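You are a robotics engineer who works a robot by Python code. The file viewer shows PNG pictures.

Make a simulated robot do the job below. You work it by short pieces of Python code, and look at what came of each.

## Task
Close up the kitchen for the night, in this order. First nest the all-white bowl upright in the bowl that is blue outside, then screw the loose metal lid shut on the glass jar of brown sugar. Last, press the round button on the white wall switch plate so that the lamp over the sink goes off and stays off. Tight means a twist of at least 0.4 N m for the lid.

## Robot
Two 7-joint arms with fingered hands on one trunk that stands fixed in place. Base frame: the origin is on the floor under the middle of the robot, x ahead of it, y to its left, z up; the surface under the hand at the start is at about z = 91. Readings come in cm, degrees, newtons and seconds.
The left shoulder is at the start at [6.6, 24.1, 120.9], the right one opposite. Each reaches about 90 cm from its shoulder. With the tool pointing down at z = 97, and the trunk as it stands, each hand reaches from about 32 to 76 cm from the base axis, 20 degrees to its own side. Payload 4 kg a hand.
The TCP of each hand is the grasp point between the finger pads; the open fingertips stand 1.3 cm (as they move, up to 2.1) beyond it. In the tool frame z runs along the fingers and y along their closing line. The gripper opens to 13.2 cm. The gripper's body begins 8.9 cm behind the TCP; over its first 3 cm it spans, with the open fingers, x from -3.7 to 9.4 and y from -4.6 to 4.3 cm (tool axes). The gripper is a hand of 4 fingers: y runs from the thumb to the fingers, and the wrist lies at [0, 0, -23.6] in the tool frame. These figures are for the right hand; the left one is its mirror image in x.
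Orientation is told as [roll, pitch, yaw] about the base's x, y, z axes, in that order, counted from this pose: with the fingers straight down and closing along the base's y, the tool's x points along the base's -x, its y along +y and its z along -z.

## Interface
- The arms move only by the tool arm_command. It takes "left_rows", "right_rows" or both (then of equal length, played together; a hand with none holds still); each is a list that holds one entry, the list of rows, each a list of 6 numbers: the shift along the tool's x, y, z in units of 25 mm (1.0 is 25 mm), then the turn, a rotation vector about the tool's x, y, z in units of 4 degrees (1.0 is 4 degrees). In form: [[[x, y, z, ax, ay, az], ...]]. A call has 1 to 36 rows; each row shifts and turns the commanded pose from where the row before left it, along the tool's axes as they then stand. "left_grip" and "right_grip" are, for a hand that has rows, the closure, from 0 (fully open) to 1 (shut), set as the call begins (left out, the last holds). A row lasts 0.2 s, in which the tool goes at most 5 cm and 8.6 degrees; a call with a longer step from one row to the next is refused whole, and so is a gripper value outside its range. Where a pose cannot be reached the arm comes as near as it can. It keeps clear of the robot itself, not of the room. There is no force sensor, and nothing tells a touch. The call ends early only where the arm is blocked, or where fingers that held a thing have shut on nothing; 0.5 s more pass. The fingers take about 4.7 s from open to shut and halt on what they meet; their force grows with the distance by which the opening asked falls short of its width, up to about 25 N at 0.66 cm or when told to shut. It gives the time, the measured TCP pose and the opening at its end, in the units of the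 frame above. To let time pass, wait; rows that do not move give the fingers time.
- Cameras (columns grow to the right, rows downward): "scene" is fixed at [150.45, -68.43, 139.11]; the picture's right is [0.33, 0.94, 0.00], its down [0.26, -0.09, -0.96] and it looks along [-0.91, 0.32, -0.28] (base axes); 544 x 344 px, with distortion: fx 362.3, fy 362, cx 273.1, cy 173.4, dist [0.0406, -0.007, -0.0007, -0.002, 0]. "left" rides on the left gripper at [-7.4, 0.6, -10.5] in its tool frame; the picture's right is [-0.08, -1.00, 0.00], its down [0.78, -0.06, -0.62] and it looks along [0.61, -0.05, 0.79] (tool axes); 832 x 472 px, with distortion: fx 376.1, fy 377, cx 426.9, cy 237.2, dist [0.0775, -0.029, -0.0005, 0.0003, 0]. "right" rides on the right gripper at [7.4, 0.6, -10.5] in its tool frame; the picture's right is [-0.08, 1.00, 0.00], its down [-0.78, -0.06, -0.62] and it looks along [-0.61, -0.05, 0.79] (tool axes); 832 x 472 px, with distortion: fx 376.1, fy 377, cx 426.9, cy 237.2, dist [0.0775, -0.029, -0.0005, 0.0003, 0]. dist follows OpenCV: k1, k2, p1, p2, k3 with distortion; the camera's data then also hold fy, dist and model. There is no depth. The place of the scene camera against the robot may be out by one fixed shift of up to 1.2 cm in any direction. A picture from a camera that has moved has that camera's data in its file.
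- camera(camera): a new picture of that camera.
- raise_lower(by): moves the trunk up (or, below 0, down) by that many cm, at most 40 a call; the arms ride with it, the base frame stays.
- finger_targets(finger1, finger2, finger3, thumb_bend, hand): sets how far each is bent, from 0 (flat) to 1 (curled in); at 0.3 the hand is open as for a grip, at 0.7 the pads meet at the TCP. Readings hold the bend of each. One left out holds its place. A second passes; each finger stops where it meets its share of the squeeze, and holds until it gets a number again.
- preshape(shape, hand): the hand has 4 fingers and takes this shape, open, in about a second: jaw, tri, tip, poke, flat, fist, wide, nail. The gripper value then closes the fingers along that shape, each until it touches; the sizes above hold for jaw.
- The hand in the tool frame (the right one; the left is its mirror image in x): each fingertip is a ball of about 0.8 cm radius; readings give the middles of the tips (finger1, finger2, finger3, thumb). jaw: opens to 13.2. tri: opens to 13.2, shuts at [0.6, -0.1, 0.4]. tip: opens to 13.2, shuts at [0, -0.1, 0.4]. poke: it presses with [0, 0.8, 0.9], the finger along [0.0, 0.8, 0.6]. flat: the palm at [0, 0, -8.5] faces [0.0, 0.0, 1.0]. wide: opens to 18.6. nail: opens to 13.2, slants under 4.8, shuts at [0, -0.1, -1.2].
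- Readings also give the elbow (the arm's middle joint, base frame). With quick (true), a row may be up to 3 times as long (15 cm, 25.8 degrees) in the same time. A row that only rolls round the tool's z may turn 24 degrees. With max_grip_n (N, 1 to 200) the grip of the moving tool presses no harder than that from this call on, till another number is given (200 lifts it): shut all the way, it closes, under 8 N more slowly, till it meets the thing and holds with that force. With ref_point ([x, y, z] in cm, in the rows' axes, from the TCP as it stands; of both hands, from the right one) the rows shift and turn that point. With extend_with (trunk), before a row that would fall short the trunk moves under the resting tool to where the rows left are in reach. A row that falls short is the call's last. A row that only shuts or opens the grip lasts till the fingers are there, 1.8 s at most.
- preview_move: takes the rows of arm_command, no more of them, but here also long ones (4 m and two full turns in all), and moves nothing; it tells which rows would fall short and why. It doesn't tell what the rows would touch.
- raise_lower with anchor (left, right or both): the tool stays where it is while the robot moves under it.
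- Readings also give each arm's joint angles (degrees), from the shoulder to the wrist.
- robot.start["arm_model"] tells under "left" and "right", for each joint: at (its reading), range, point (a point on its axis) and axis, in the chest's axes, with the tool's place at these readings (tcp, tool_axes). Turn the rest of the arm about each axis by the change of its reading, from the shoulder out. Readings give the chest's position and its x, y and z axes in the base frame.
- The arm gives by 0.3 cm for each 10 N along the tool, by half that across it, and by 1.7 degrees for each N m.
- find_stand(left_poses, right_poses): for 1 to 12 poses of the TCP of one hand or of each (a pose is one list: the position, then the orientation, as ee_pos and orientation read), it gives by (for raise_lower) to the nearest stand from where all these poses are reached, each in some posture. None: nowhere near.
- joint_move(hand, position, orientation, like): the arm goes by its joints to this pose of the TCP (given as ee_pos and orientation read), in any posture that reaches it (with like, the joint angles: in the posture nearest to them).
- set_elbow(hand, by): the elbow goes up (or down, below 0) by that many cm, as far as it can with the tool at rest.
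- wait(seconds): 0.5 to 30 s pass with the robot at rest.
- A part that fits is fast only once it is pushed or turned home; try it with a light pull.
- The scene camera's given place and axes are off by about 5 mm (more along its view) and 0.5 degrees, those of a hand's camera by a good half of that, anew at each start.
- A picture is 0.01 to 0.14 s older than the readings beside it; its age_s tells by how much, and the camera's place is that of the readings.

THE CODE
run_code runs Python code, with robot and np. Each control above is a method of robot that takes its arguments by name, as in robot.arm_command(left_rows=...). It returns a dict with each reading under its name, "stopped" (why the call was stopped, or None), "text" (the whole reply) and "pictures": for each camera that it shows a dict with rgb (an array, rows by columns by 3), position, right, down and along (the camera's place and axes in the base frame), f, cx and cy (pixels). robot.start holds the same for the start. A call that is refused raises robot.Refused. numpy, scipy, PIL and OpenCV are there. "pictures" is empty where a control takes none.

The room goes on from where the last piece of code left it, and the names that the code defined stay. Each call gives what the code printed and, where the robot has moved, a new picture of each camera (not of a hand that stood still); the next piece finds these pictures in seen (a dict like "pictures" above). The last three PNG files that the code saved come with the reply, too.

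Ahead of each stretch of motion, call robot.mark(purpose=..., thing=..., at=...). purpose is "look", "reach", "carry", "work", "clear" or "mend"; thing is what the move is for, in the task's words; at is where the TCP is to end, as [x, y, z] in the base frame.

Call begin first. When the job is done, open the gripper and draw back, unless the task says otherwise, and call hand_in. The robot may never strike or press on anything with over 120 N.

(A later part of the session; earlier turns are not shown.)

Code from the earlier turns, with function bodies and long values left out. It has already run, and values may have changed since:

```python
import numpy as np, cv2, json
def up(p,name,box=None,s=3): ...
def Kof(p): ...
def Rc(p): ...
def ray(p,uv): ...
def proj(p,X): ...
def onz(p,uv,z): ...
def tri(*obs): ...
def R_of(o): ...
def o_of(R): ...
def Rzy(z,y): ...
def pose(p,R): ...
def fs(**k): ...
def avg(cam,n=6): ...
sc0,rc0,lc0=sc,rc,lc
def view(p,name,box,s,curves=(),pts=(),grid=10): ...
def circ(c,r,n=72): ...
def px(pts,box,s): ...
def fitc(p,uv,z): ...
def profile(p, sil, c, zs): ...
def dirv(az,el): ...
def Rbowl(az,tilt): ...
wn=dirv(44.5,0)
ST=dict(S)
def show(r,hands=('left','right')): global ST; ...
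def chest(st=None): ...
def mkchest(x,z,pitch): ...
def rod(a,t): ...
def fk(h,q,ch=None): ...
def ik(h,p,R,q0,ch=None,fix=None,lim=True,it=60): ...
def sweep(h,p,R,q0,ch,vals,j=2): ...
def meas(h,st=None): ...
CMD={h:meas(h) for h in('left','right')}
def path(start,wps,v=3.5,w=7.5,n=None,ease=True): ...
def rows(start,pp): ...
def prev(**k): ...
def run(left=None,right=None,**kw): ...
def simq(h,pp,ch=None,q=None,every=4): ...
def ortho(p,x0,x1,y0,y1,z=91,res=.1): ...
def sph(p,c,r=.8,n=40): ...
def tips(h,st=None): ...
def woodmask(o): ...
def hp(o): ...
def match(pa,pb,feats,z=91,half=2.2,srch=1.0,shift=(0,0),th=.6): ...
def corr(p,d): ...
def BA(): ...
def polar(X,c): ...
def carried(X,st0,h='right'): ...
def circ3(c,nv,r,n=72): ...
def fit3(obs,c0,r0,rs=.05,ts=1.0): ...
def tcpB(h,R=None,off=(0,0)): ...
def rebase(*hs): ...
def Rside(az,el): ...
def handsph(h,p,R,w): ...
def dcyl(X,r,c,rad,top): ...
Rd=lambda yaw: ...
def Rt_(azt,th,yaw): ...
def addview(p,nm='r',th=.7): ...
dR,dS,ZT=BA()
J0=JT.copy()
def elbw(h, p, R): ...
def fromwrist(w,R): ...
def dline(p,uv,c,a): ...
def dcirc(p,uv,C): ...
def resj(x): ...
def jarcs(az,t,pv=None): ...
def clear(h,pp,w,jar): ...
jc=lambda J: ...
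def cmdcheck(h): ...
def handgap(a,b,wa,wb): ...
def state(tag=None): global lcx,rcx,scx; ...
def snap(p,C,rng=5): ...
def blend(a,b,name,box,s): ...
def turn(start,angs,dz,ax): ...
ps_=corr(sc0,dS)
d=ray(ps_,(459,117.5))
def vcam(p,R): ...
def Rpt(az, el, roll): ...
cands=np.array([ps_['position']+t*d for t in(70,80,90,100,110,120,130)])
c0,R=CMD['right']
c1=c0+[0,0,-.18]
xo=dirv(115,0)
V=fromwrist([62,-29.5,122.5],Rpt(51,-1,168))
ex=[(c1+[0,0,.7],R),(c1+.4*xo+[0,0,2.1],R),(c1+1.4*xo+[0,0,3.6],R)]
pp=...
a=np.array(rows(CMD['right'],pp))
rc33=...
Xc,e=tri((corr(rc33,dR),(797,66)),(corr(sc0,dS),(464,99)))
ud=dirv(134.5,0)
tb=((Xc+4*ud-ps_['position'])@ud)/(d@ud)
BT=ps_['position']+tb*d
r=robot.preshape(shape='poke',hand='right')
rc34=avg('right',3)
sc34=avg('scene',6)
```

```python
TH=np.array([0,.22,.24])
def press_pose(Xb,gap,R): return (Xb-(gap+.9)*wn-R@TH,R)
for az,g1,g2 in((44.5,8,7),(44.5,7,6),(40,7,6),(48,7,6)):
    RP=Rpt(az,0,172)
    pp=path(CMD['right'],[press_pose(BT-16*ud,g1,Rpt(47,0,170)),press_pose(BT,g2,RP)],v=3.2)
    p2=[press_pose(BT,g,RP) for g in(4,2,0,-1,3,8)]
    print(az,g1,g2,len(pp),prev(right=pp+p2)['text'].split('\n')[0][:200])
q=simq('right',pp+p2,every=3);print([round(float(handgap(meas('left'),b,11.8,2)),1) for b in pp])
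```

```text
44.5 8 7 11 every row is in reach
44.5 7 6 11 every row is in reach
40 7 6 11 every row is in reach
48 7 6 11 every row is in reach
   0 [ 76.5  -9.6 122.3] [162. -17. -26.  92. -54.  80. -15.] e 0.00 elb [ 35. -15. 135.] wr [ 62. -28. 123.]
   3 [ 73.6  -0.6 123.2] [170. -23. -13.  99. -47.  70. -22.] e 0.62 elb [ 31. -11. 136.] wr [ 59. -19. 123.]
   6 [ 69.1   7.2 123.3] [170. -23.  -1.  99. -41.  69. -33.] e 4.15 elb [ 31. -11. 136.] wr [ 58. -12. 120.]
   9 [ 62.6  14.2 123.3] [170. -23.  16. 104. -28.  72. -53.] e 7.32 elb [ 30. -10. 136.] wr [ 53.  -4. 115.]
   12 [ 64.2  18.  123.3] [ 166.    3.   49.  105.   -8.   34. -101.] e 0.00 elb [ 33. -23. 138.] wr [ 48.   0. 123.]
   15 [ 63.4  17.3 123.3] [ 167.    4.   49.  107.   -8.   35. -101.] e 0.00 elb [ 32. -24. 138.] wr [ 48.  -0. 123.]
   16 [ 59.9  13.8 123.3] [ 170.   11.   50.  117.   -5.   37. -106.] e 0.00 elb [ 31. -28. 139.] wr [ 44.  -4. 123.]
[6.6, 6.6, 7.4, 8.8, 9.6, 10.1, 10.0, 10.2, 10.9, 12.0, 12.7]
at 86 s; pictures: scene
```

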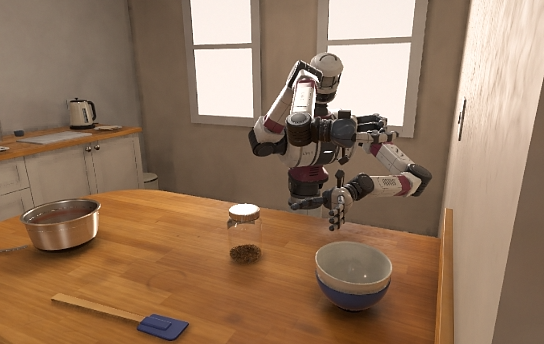

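```python
RP=Rpt(44.5,0,172)
pp=path(CMD['right'],[press_pose(BT-20*ud,8.5,Rpt(47,0,170)),press_pose(BT,7,RP)],n=15)
t=prev(right=pp+[press_pose(BT,g,RP) for g in(4,2,0,-1,3,8)])['text'];print(t)
if t.startswith('every'):
    r=run(right=pp)
    rc35=avg('right',5);sc35=avg('scene',8);lc35=avg('left',4);ST35=dict(ST)
    view(corr(rc35,dR),'a.png',(0,0,832,472),2,[np.array([BT,Xc])],grid=50);view(corr(sc35,dS),'b.png',(390,80,490,160),11,[sph(sc35,tips('right')[3])],grid=10)
```

```text
every row is in reach
right fingertips at the last pose, as now bent (base frame): [[56.9, 12.5, 121.1], [57.2, 12.8, 123.4], [57.3, 12.1, 125.6], [60.1, 14.2, 123.3]]
t 91.5 stopped None
  right [60.86, 14.44, 123.35] [89.0, -82.2, -44.7] w 0.0 q [116.0, 19.0, 107.2, 115.3, -154.6, -56.3, -9.6] elb [46.03, -32.55, 114.74]
  chest [11.29, -0.2, 110.02] 18.3 [-11.2, 23.9]
   right meas-cmd [ 0.29 -0.06  0.05] [-0.24 -0.04 -0.19] tips [[2.3, 1.13, -3.26], [-0.02, 1.15, -3.26], [-2.29, 1.15, -3.29], [-0.06, 0.05, 0.28]] [0.81, 0.8, 0.81, 0.34]
["right joints allow a turn about the tool's z of: [230.0, -210.0]"]
at 91 s; pictures: scene, right, a.png, b.png
```

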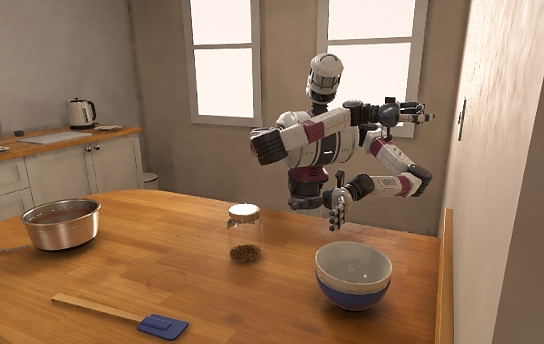

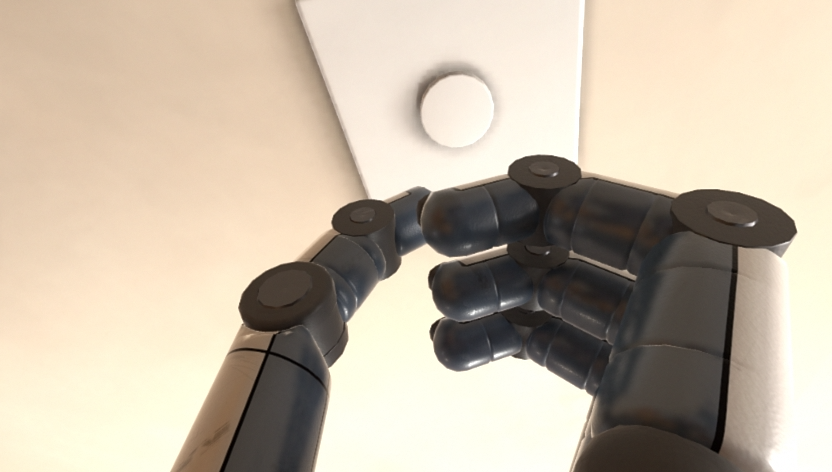

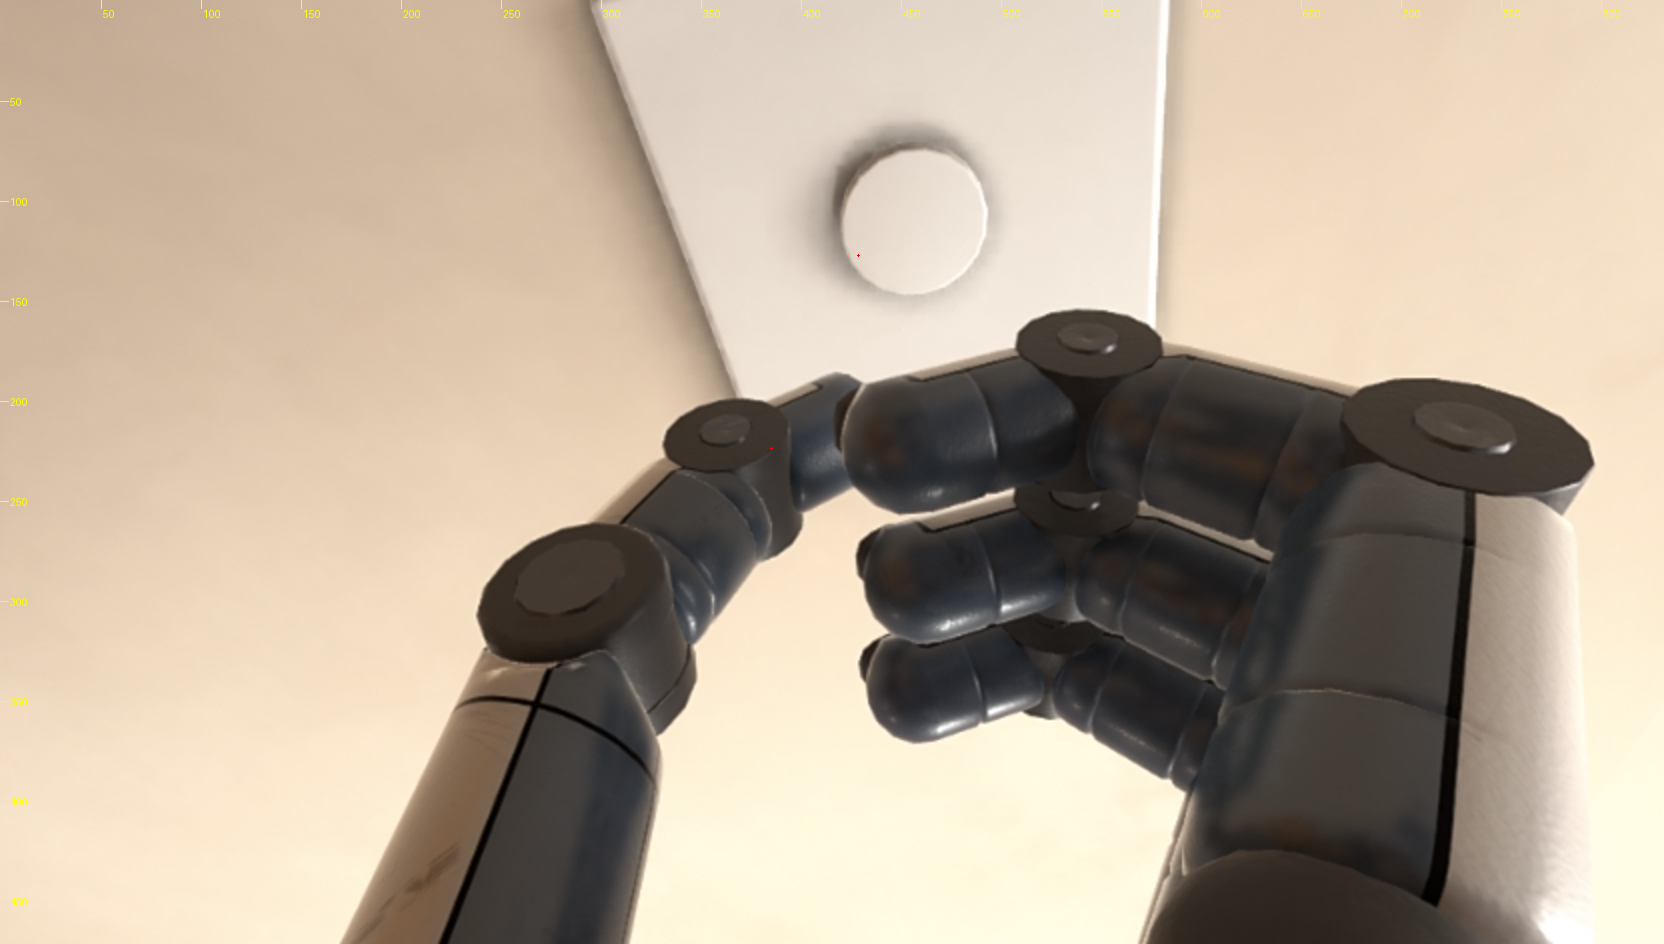

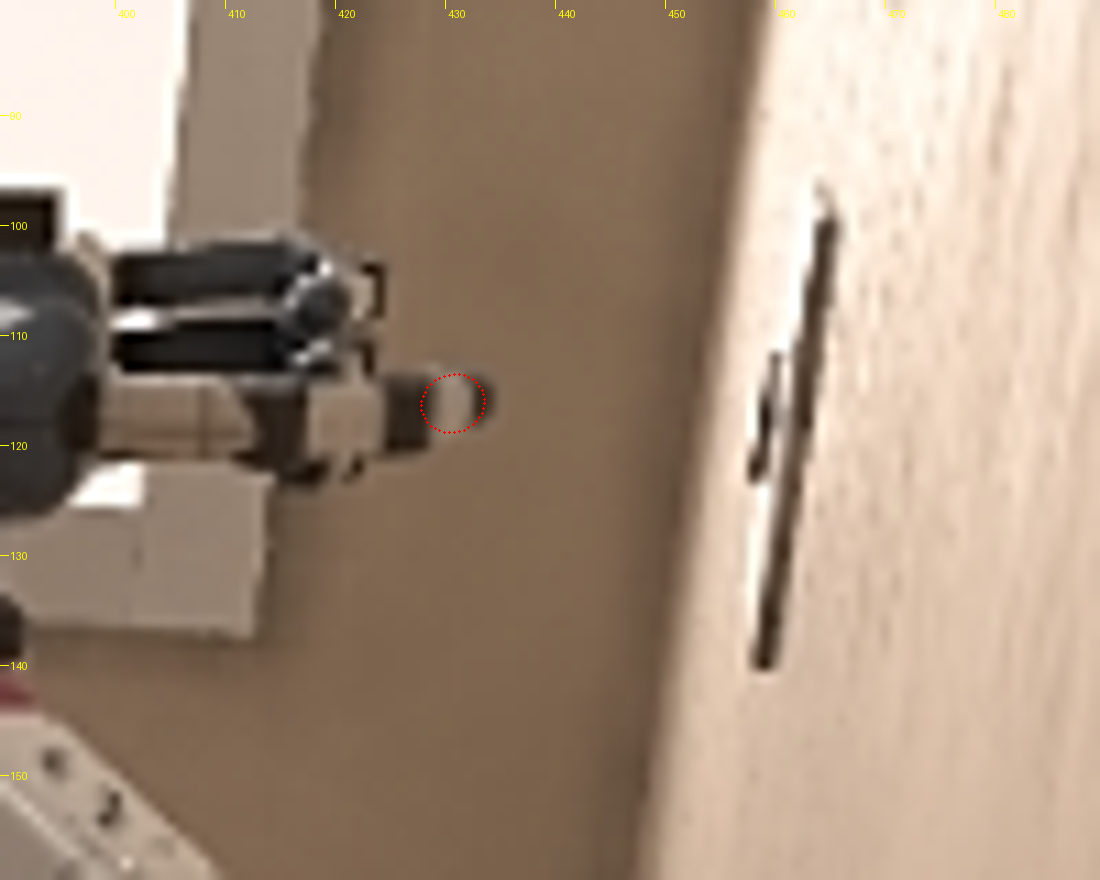

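```python
pr_,ps_=corr(rc35,dR),corr(sc35,dS)
Xb,e=tri((pr_,(457,111.5)),(ps_,(458.3,117.3)));print(Xb,e,Xb@wn)
bp=px([(841,225),(860,175),(915,148),(968,168),(988,218),(968,268),(915,294),(860,275)],(0,0),2)
def onw(p,uv,w): d=ray(p,uv);return p['position']+d*((w-p['position']@wn)/(d@wn))[:,None]
Q=onw(pr_,bp,Xb@wn);A=np.c_[Q@ud,Q[:,2]];s_=np.linalg.lstsq(np.c_[2*A,np.ones(8)],(A**2).sum(1),rcond=None)[0];print('centre',s_[:2],'r',np.sqrt(s_[2]+s_[0]**2+s_[1]**2))
XB=s_[0]*ud+(Xb@wn)*wn+[0,0,s_[1]];print(XB)
E=onw(pr_,px([(600,5),(740,395),(1168,5),(1156,320)],(0,0),2),62.0);print('plate edges',E@ud,Xc@ud)
th=tips('right')[3];print('thumb',th,th@wn,th@ud,'gap seen by scene',(458.3-434.4)/np.linalg.norm(proj(ps_,th+4*wn+wn)-proj(ps_,th+4*wn)))
scON=avg('scene',12);lcON=avg('left',10)
up(scON,'a.png',None,3);up(lcON,'b.png',None,1.6)
```

```text
[ 65.07  21.39 123.01] [0.18, 0.18] 61.40299904244651
centre [-30.4  122.86] r 1.7864518413344548
[ 65.11  21.35 122.86]
plate edges [-36.16 -36.24 -24.45 -24.39] -35.89696725345556
thumb [ 61.03  14.67 123.42] 53.809844458616276 -32.317538451675595 gap seen by scene 6.447315948075043
at 91 s; pictures: a.png, b.png
```

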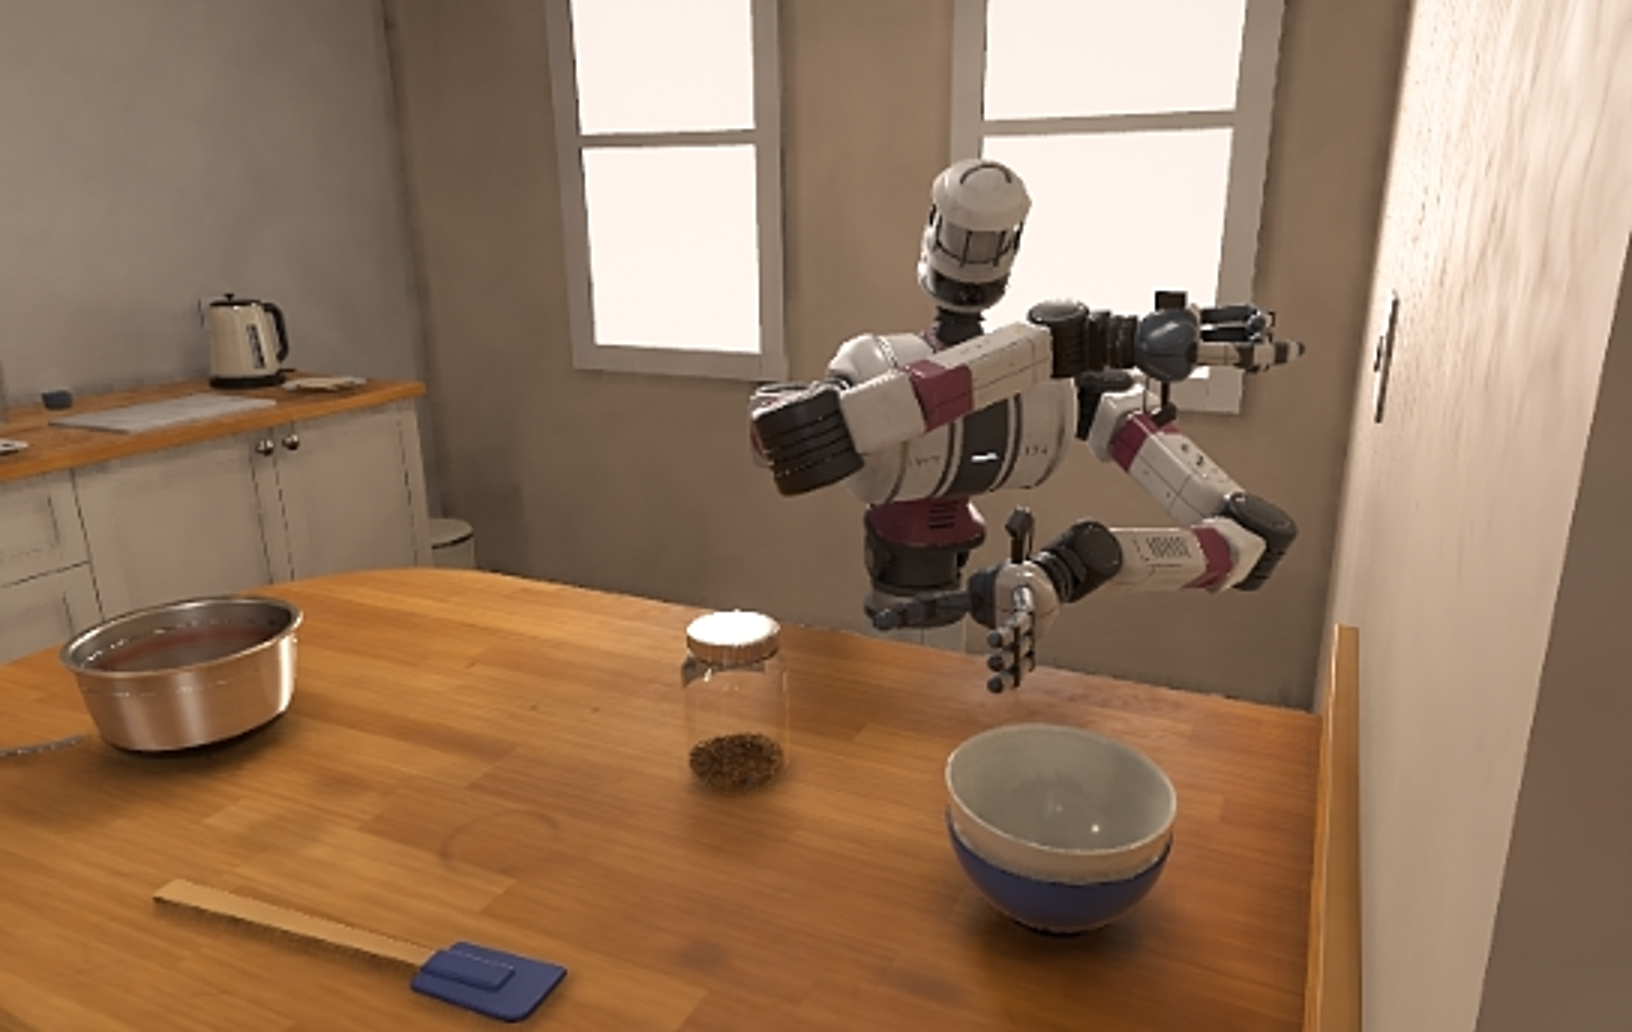

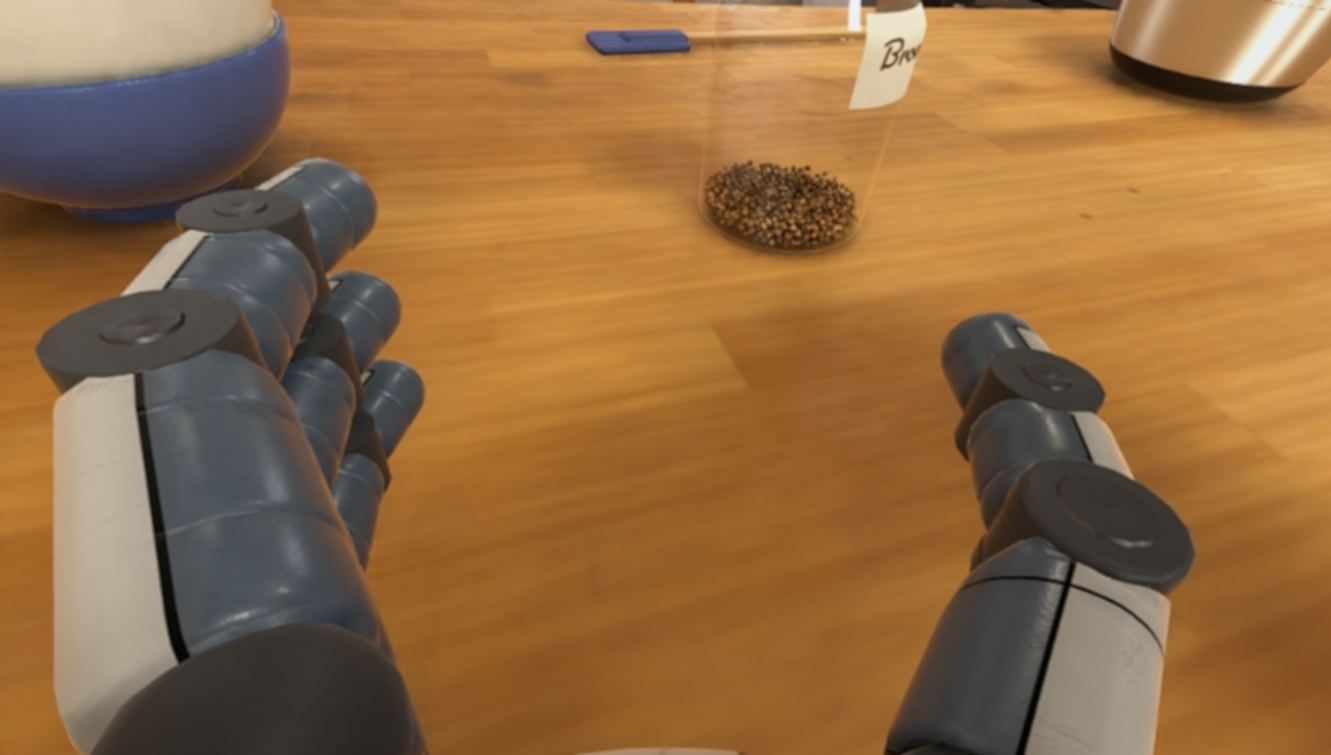

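```python
p0,R=CMD['right'];lat=1.85*ud+np.array([0,0,-.45]);PB=p0+lat
pp=[(p0+lat*f+wn*g,R) for f,g in((.2,.7),(.6,2.2),(.9,3.8),(1,5.0),(1,5.8),(1,6.3),(1,6.7),(1,7.05),(1,7.35))]
robot.mark(purpose='work',thing='round button on the white wall switch plate',at=[float(x) for x in pp[-1][0].round(1)])
r=run(right=pp)
rc36=avg('right',4);sc36=avg('scene',10);lc36=avg('left',8)
th=tips('right')[3];print('thumb',th@wn,th@ud,th[2])
def ratio(a,b,name,s):
    A=cv2.GaussianBlur(a['rgb'].astype('f4'),(0,0),.8);Bb=cv2.GaussianBlur(b['rgb'].astype('f4'),(0,0),.8);print('mean',A.mean((0,1)),Bb.mean((0,1)))
    up(np.clip(128+4*(Bb-A),0,255).astype('u1'),name,None,s)
ratio(scON,sc36,'a.png',2.5);ratio(lcON,lc36,'c.png',1.5);view(corr(sc36,dS),'b.png',(420,85,490,155),13,grid=10)
```

```text
t 93.5 stopped None
  right [64.53, 20.8, 122.8] [88.8, -82.2, -44.4] w 0.0 q [115.2, 8.8, 105.0, 100.9, -157.9, -51.5, -10.6] elb [46.99, -26.35, 114.52]
  chest [11.1, -0.05, 110.23] 18.11 [-11.2, 23.9]
   right meas-cmd [ 0.01 -0.17 -0.05] [-0.26 -0.03 -0.09] tips [[2.3, 1.13, -3.26], [-0.02, 1.15, -3.26], [-2.29, 1.15, -3.29], [-0.02, 0.15, 0.34]] [0.81, 0.8, 0.81, 0.35]
["right joints allow a turn about the tool's z of: [220.0, -210.0]"]
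thumb 60.945302942712274 -30.248694330910794 122.83920147572351
mean [149.34 120.03  95.26] [134.64 110.72  90.05]
mean [146.47 107.37  66.25] [124.    92.52  58.47]
at 94 s; pictures: scene, right, a.png, c.png, b.png
```

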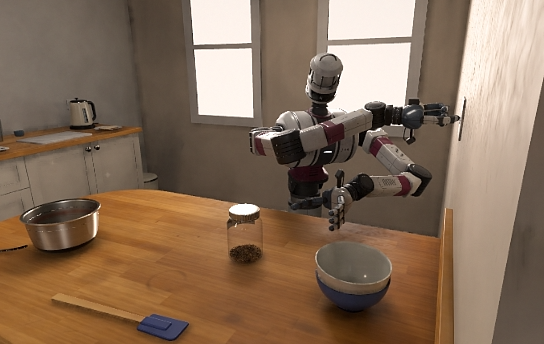

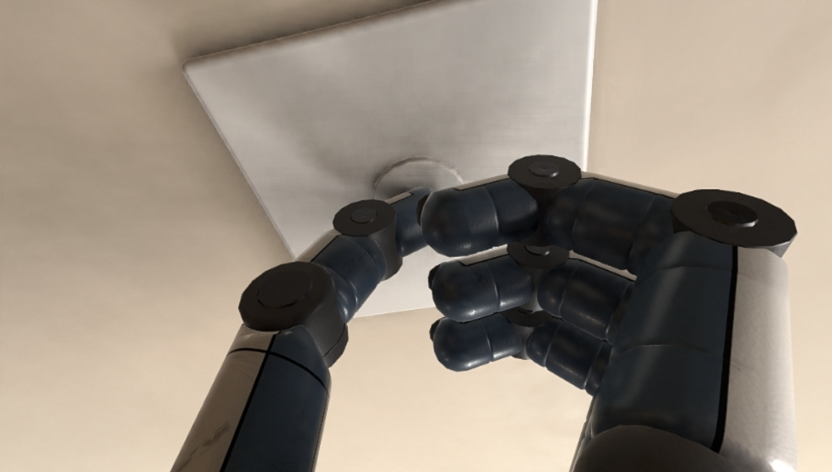

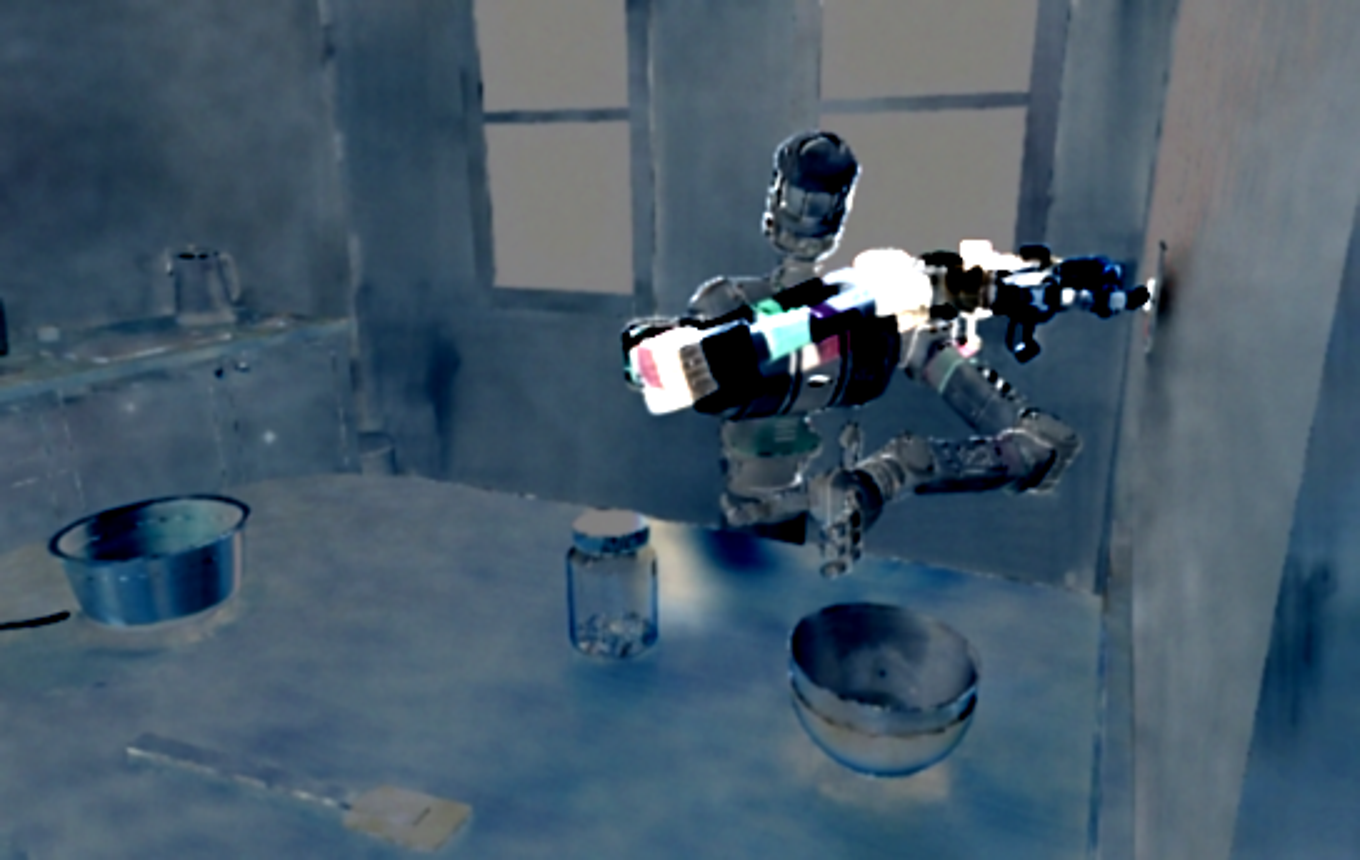

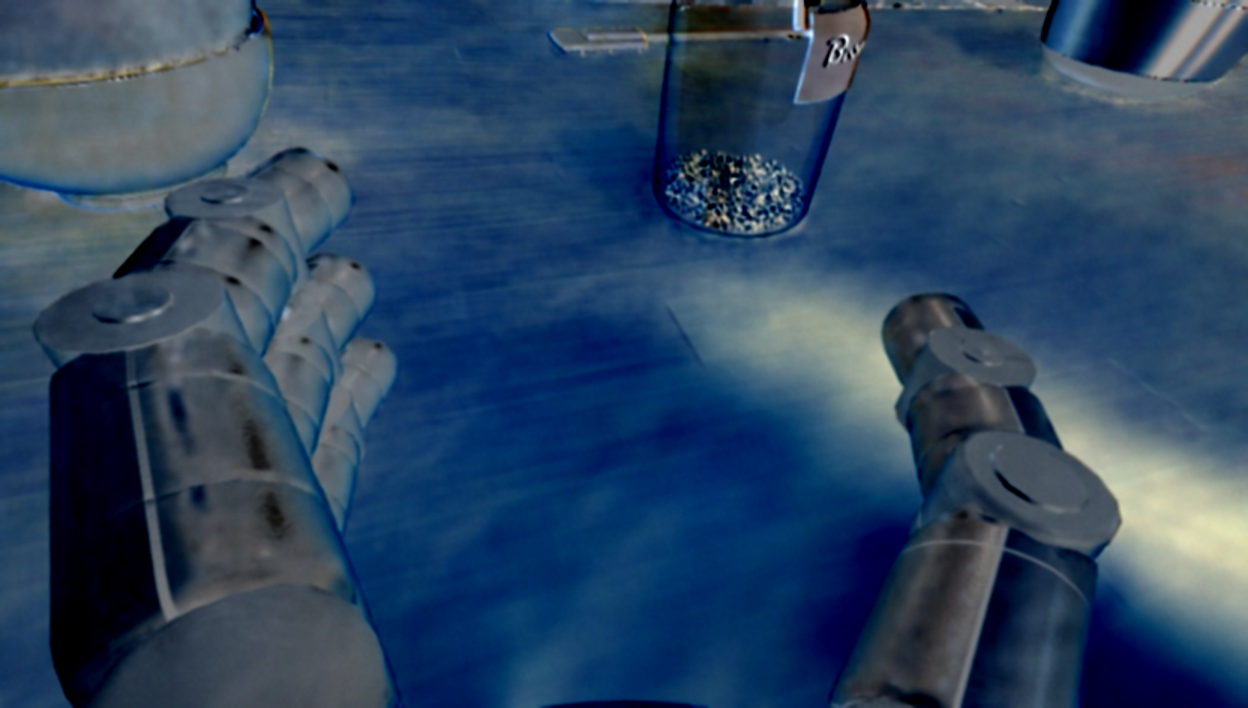

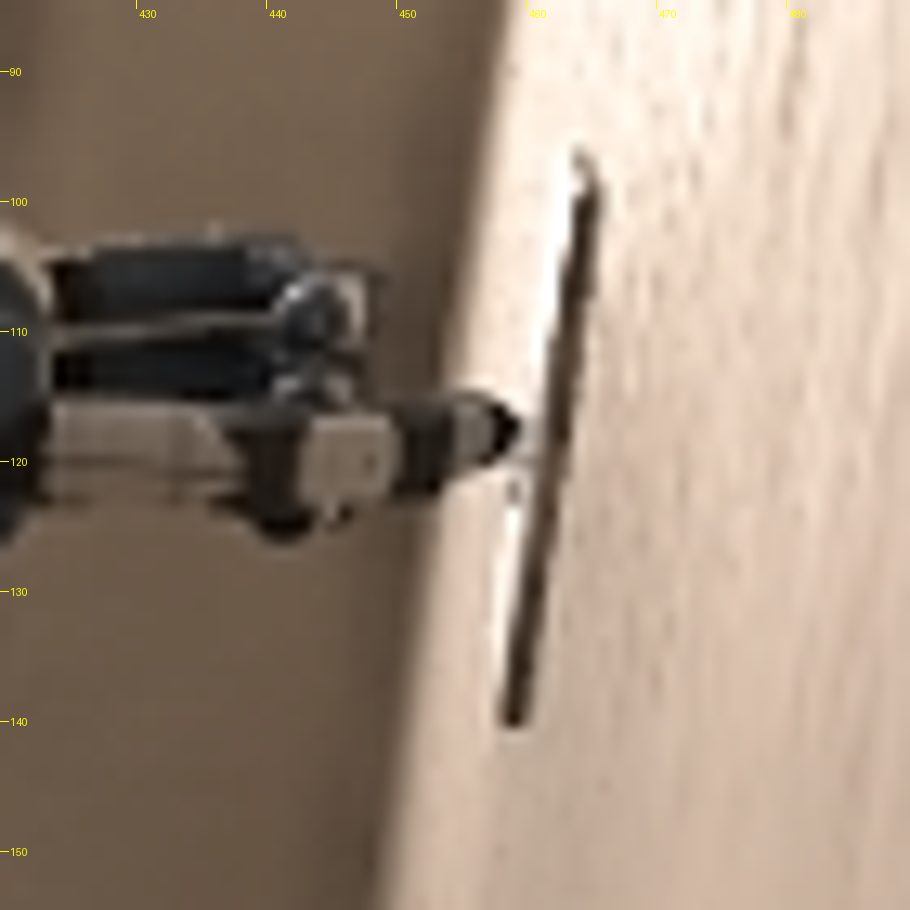

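```python
p0,R=CMD['right']
pp=[(p0-wn*g-ud*l,R) for g,l in((.7,0),(2.2,0),(4.5,.5),(7,1.5),(9.3,2.8),(11,4),(11.8,4.6))]
t=prev(right=pp)['text'];print(t)
if t.startswith('every'):
    robot.mark(purpose='clear',thing='round button on the white wall switch plate',at=[float(x) for x in pp[-1][0].round(1)])
    r=run(right=pp)
    r=robot.preshape(shape='jaw',hand='right');show(r)
    rc37=avg('right',4);sc37=avg('scene',10);lc37=avg('left',8)
    ratio(scON,sc37,'a.png',2);ratio(sc36,sc37,'x.png',1);ratio(lcON,lc37,'x.png',1)
    for nm,p in(('start',sc0),('before press',scON),('pressed',sc36),('released',sc37)):print(nm,p['rgb'][10:80,10:110].mean((0,1)),p['rgb'][290:340,200:300].mean((0,1)))
    blend(sc0,sc37,'a.png',None,3);up(sc37,'b.png',None,3);up(lc37,'c.png',None,1.5)
```

```text
every row is in reach
right fingertips at the last pose, as now bent (base frame): [[56.2, 8.2, 120.7], [56.3, 8.0, 123.0], [56.6, 7.7, 125.2], [59.7, 9.8, 122.8]]
t 95.3 stopped None
  right [59.38, 9.43, 122.81] [89.2, -82.1, -44.5] w 0.0 q [115.3, 28.2, 108.1, 123.8, -152.5, -55.5, -9.3] elb [44.11, -37.69, 114.16]
  chest [11.17, 0.04, 110.05] 18.3 [-11.2, 23.9]
   right meas-cmd [ 0.06  0.01 -0.04] [-0.15  0.01  0.21] tips [[2.3, 1.13, -3.26], [-0.02, 1.15, -3.26], [-2.29, 1.15, -3.29], [0.02, -0.01, 0.32]] [0.81, 0.8, 0.81, 0.34]
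["right joints allow a turn about the tool's z of: [220.0, -200.0]"]
t 96.2 stopped None
  left [64.14, -25.82, 98.43] [-2.2, -84.8, -62.8] w 11.88 q [85.5, 7.7, 103.0, 90.4, 24.2, 19.5, -47.3] elb [45.08, 25.94, 96.53]
  right [59.43, 9.47, 122.79] [88.7, -82.1, -44.3] w 13.13 q [115.4, 28.1, 108.1, 123.7, -152.5, -55.6, -9.3] elb [44.39, -37.82, 113.98]
  chest [11.19, 0.05, 110.04] 18.31 [-11.2, 23.9]
mean [149.34 120.03  95.26] [134.17 110.27  89.67]
mean [134.64 110.72  90.05] [134.17 110.27  89.67]
mean [146.47 107.37  66.25] [120.49  90.03  57.46]
start [145.76 128.3  111.77] [153.12  94.58  49.33]
before press [133.87 117.17 101.91] [150.18  94.41  51.96]
pressed [114.96 103.31  92.24] [134.34  86.89  50.2 ]
released [115.2  103.51  92.44] [134.69  86.99  49.98]
at 96 s; pictures: scene, right, a.png, b.png, c.png
```

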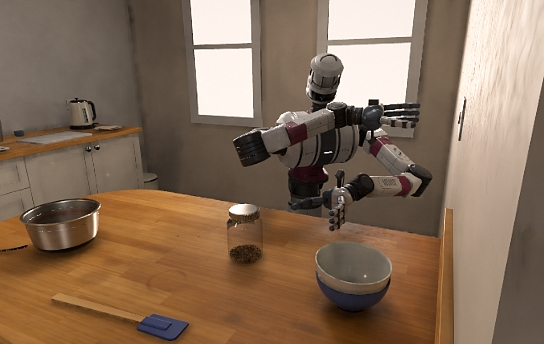

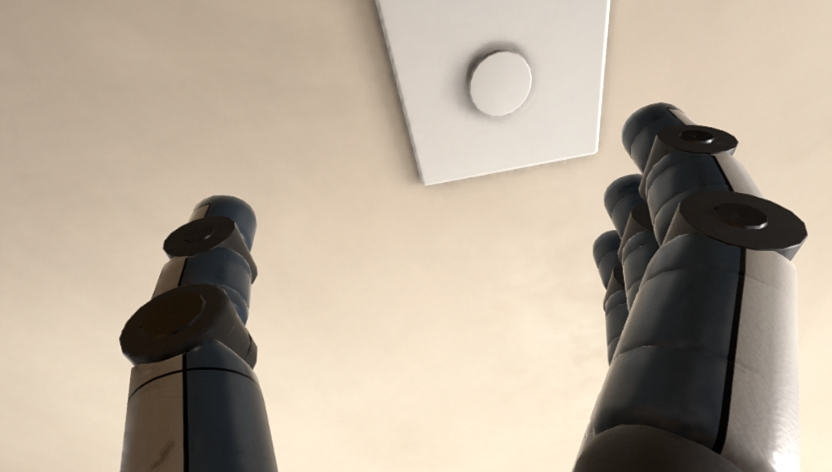

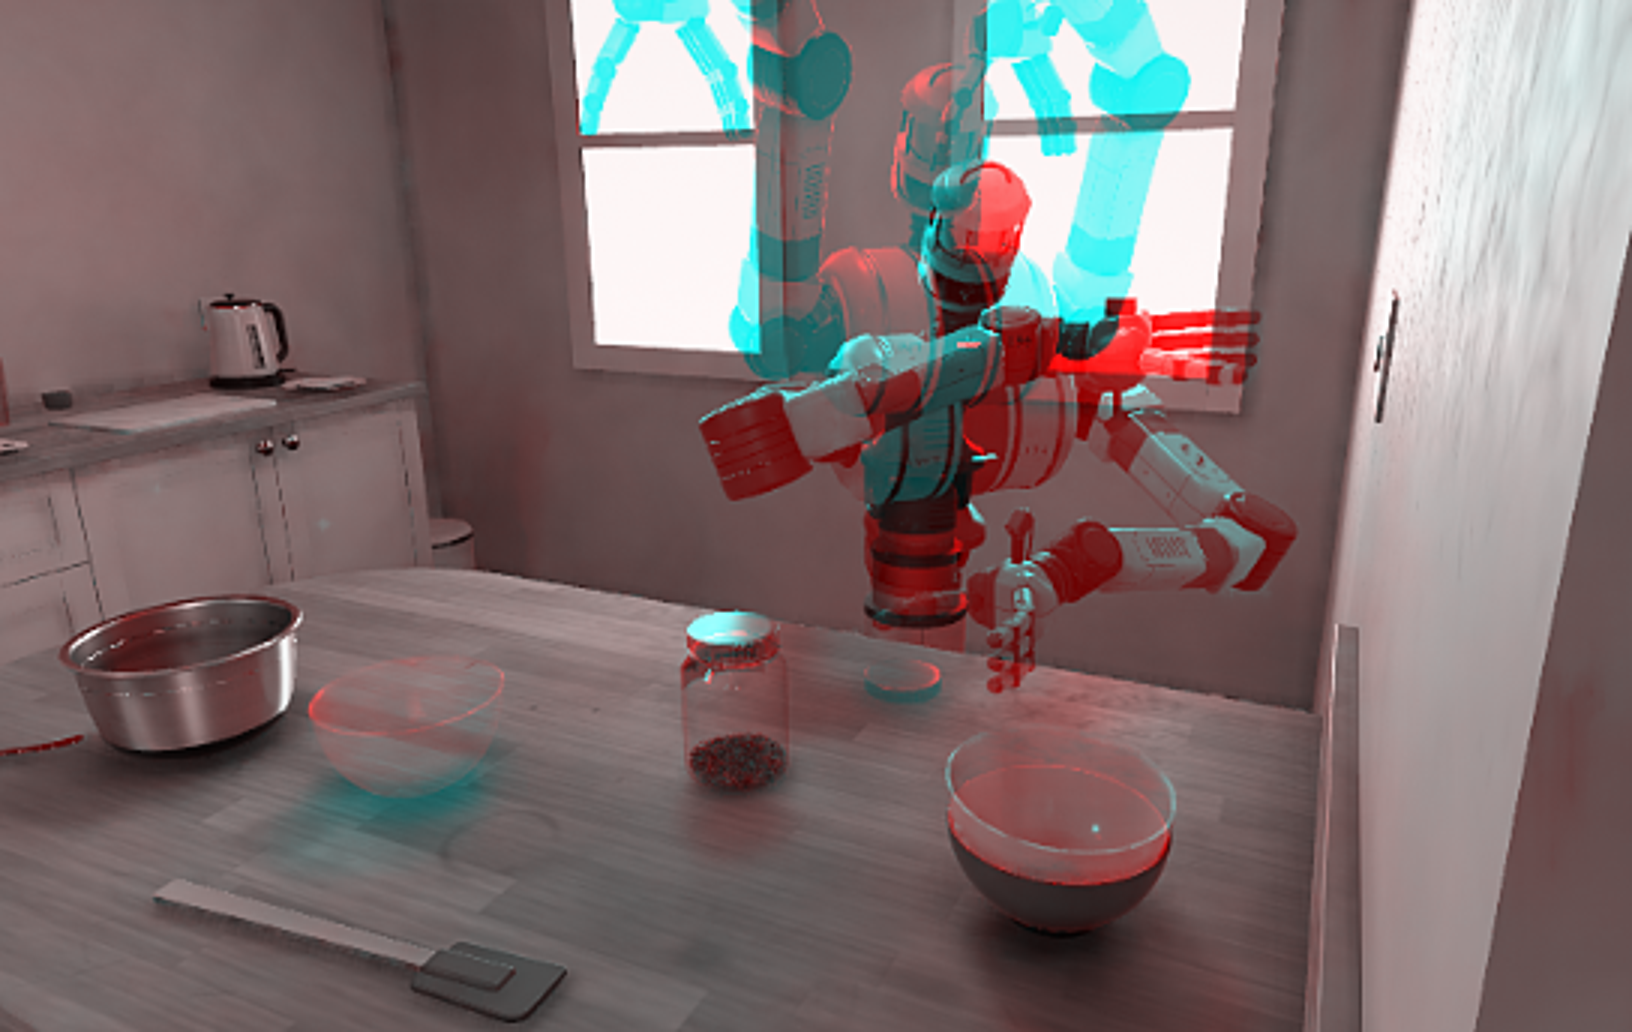

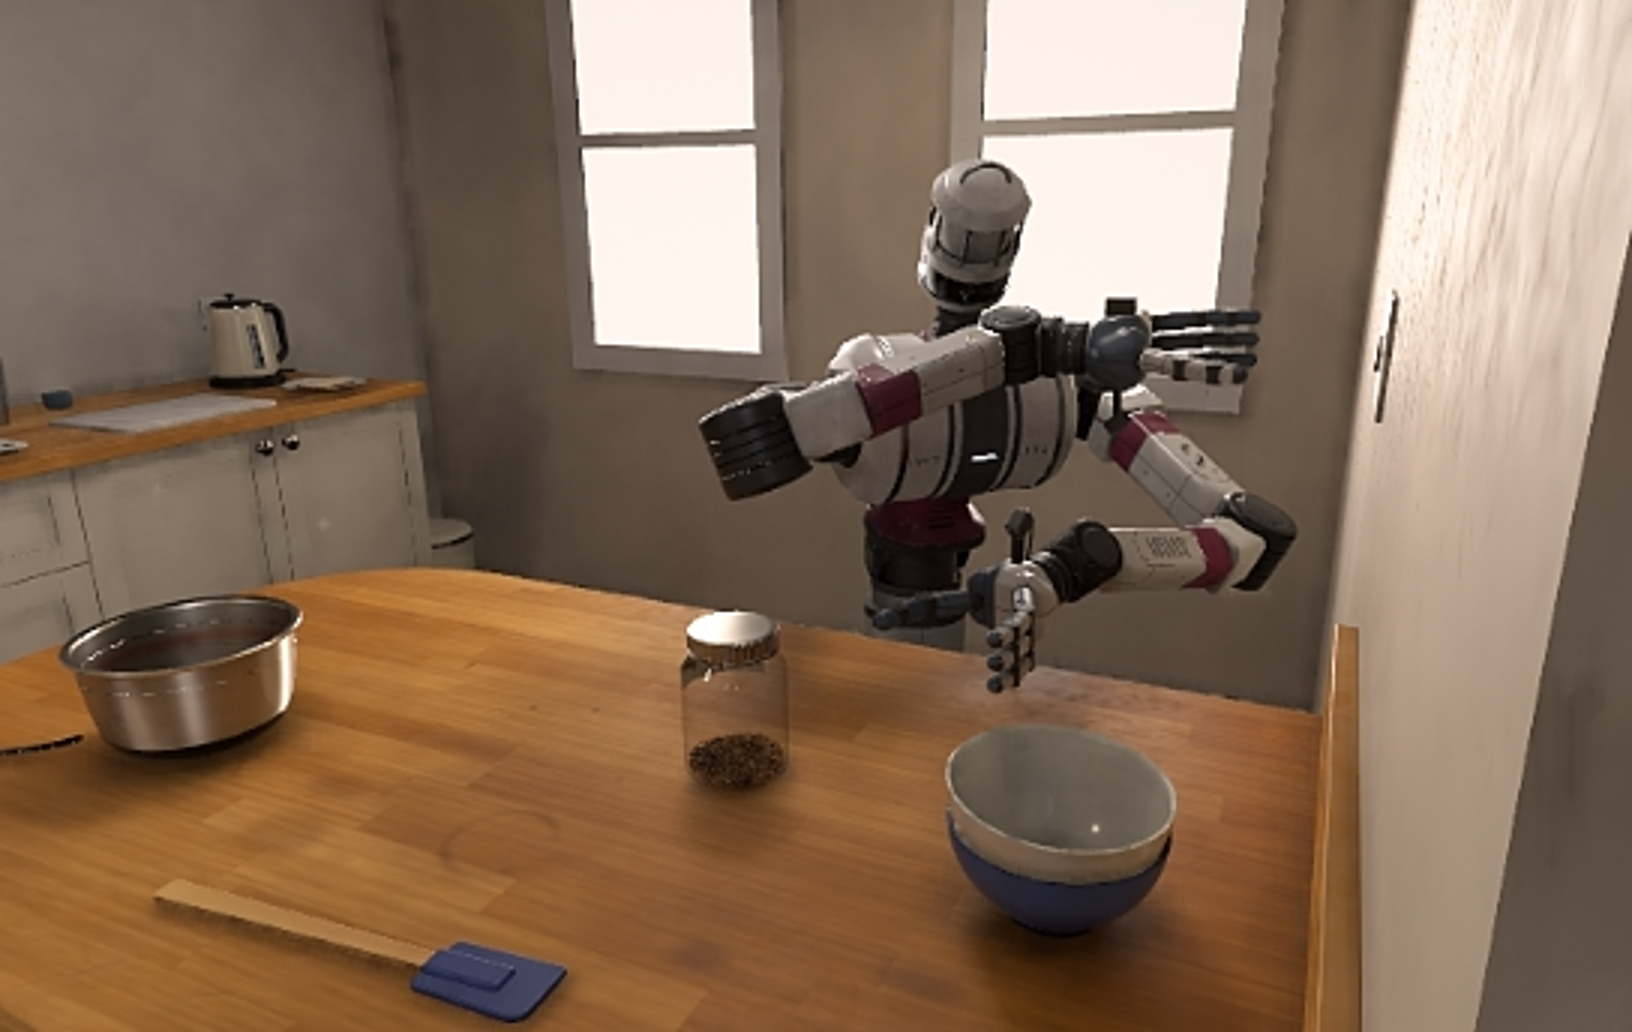

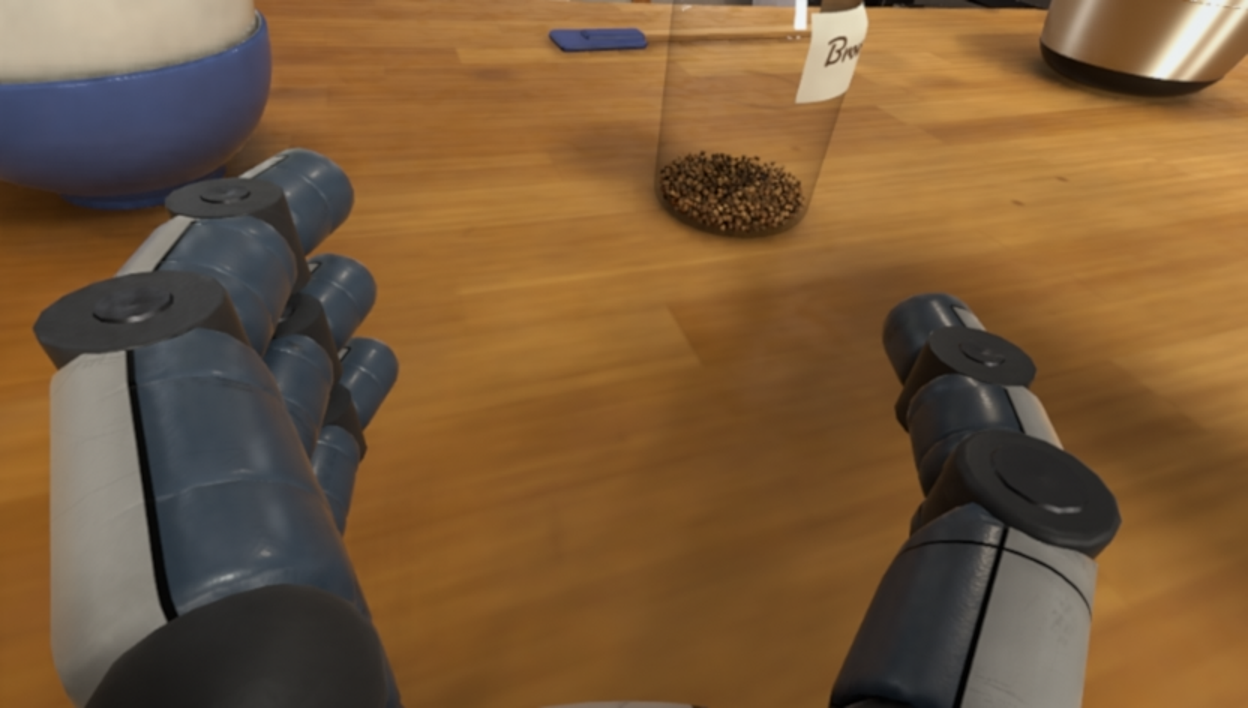

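```python
r=robot.wait(seconds=3);sc38=avg('scene',6)
for nm,p in(('before press',scON),('released',sc37),('after wait',sc38)):print(nm,p['rgb'][10:80,10:110].mean((0,1)),p['rgb'][290:340,200:300].mean((0,1)))
view(sc38,'a.png',(210,185,410,325),6,grid=0)
```

```text
before press [133.87 117.17 101.91] [150.18  94.41  51.96]
released [115.2  103.51  92.44] [134.69  86.99  49.98]
after wait [115.18 103.52  92.43] [134.68  86.98  49.97]
at 99 s; pictures: scene, a.png
```

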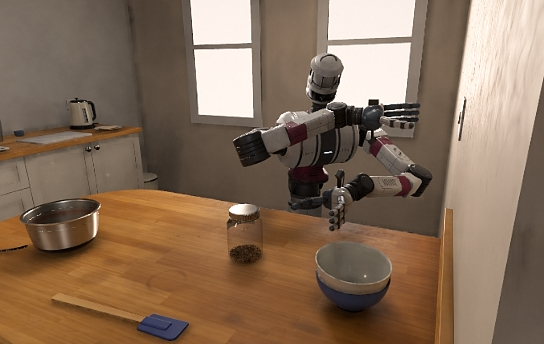

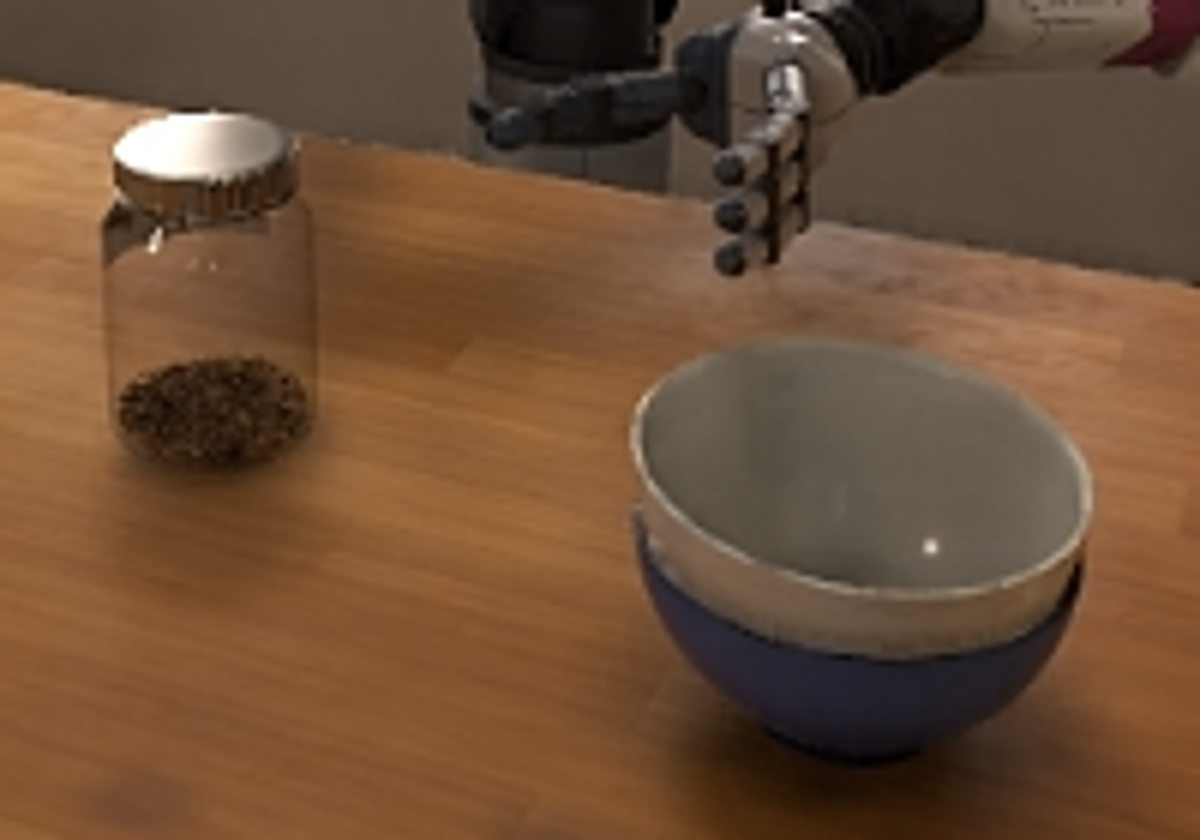

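Request:
hand_in()

```text
Handed in.
```

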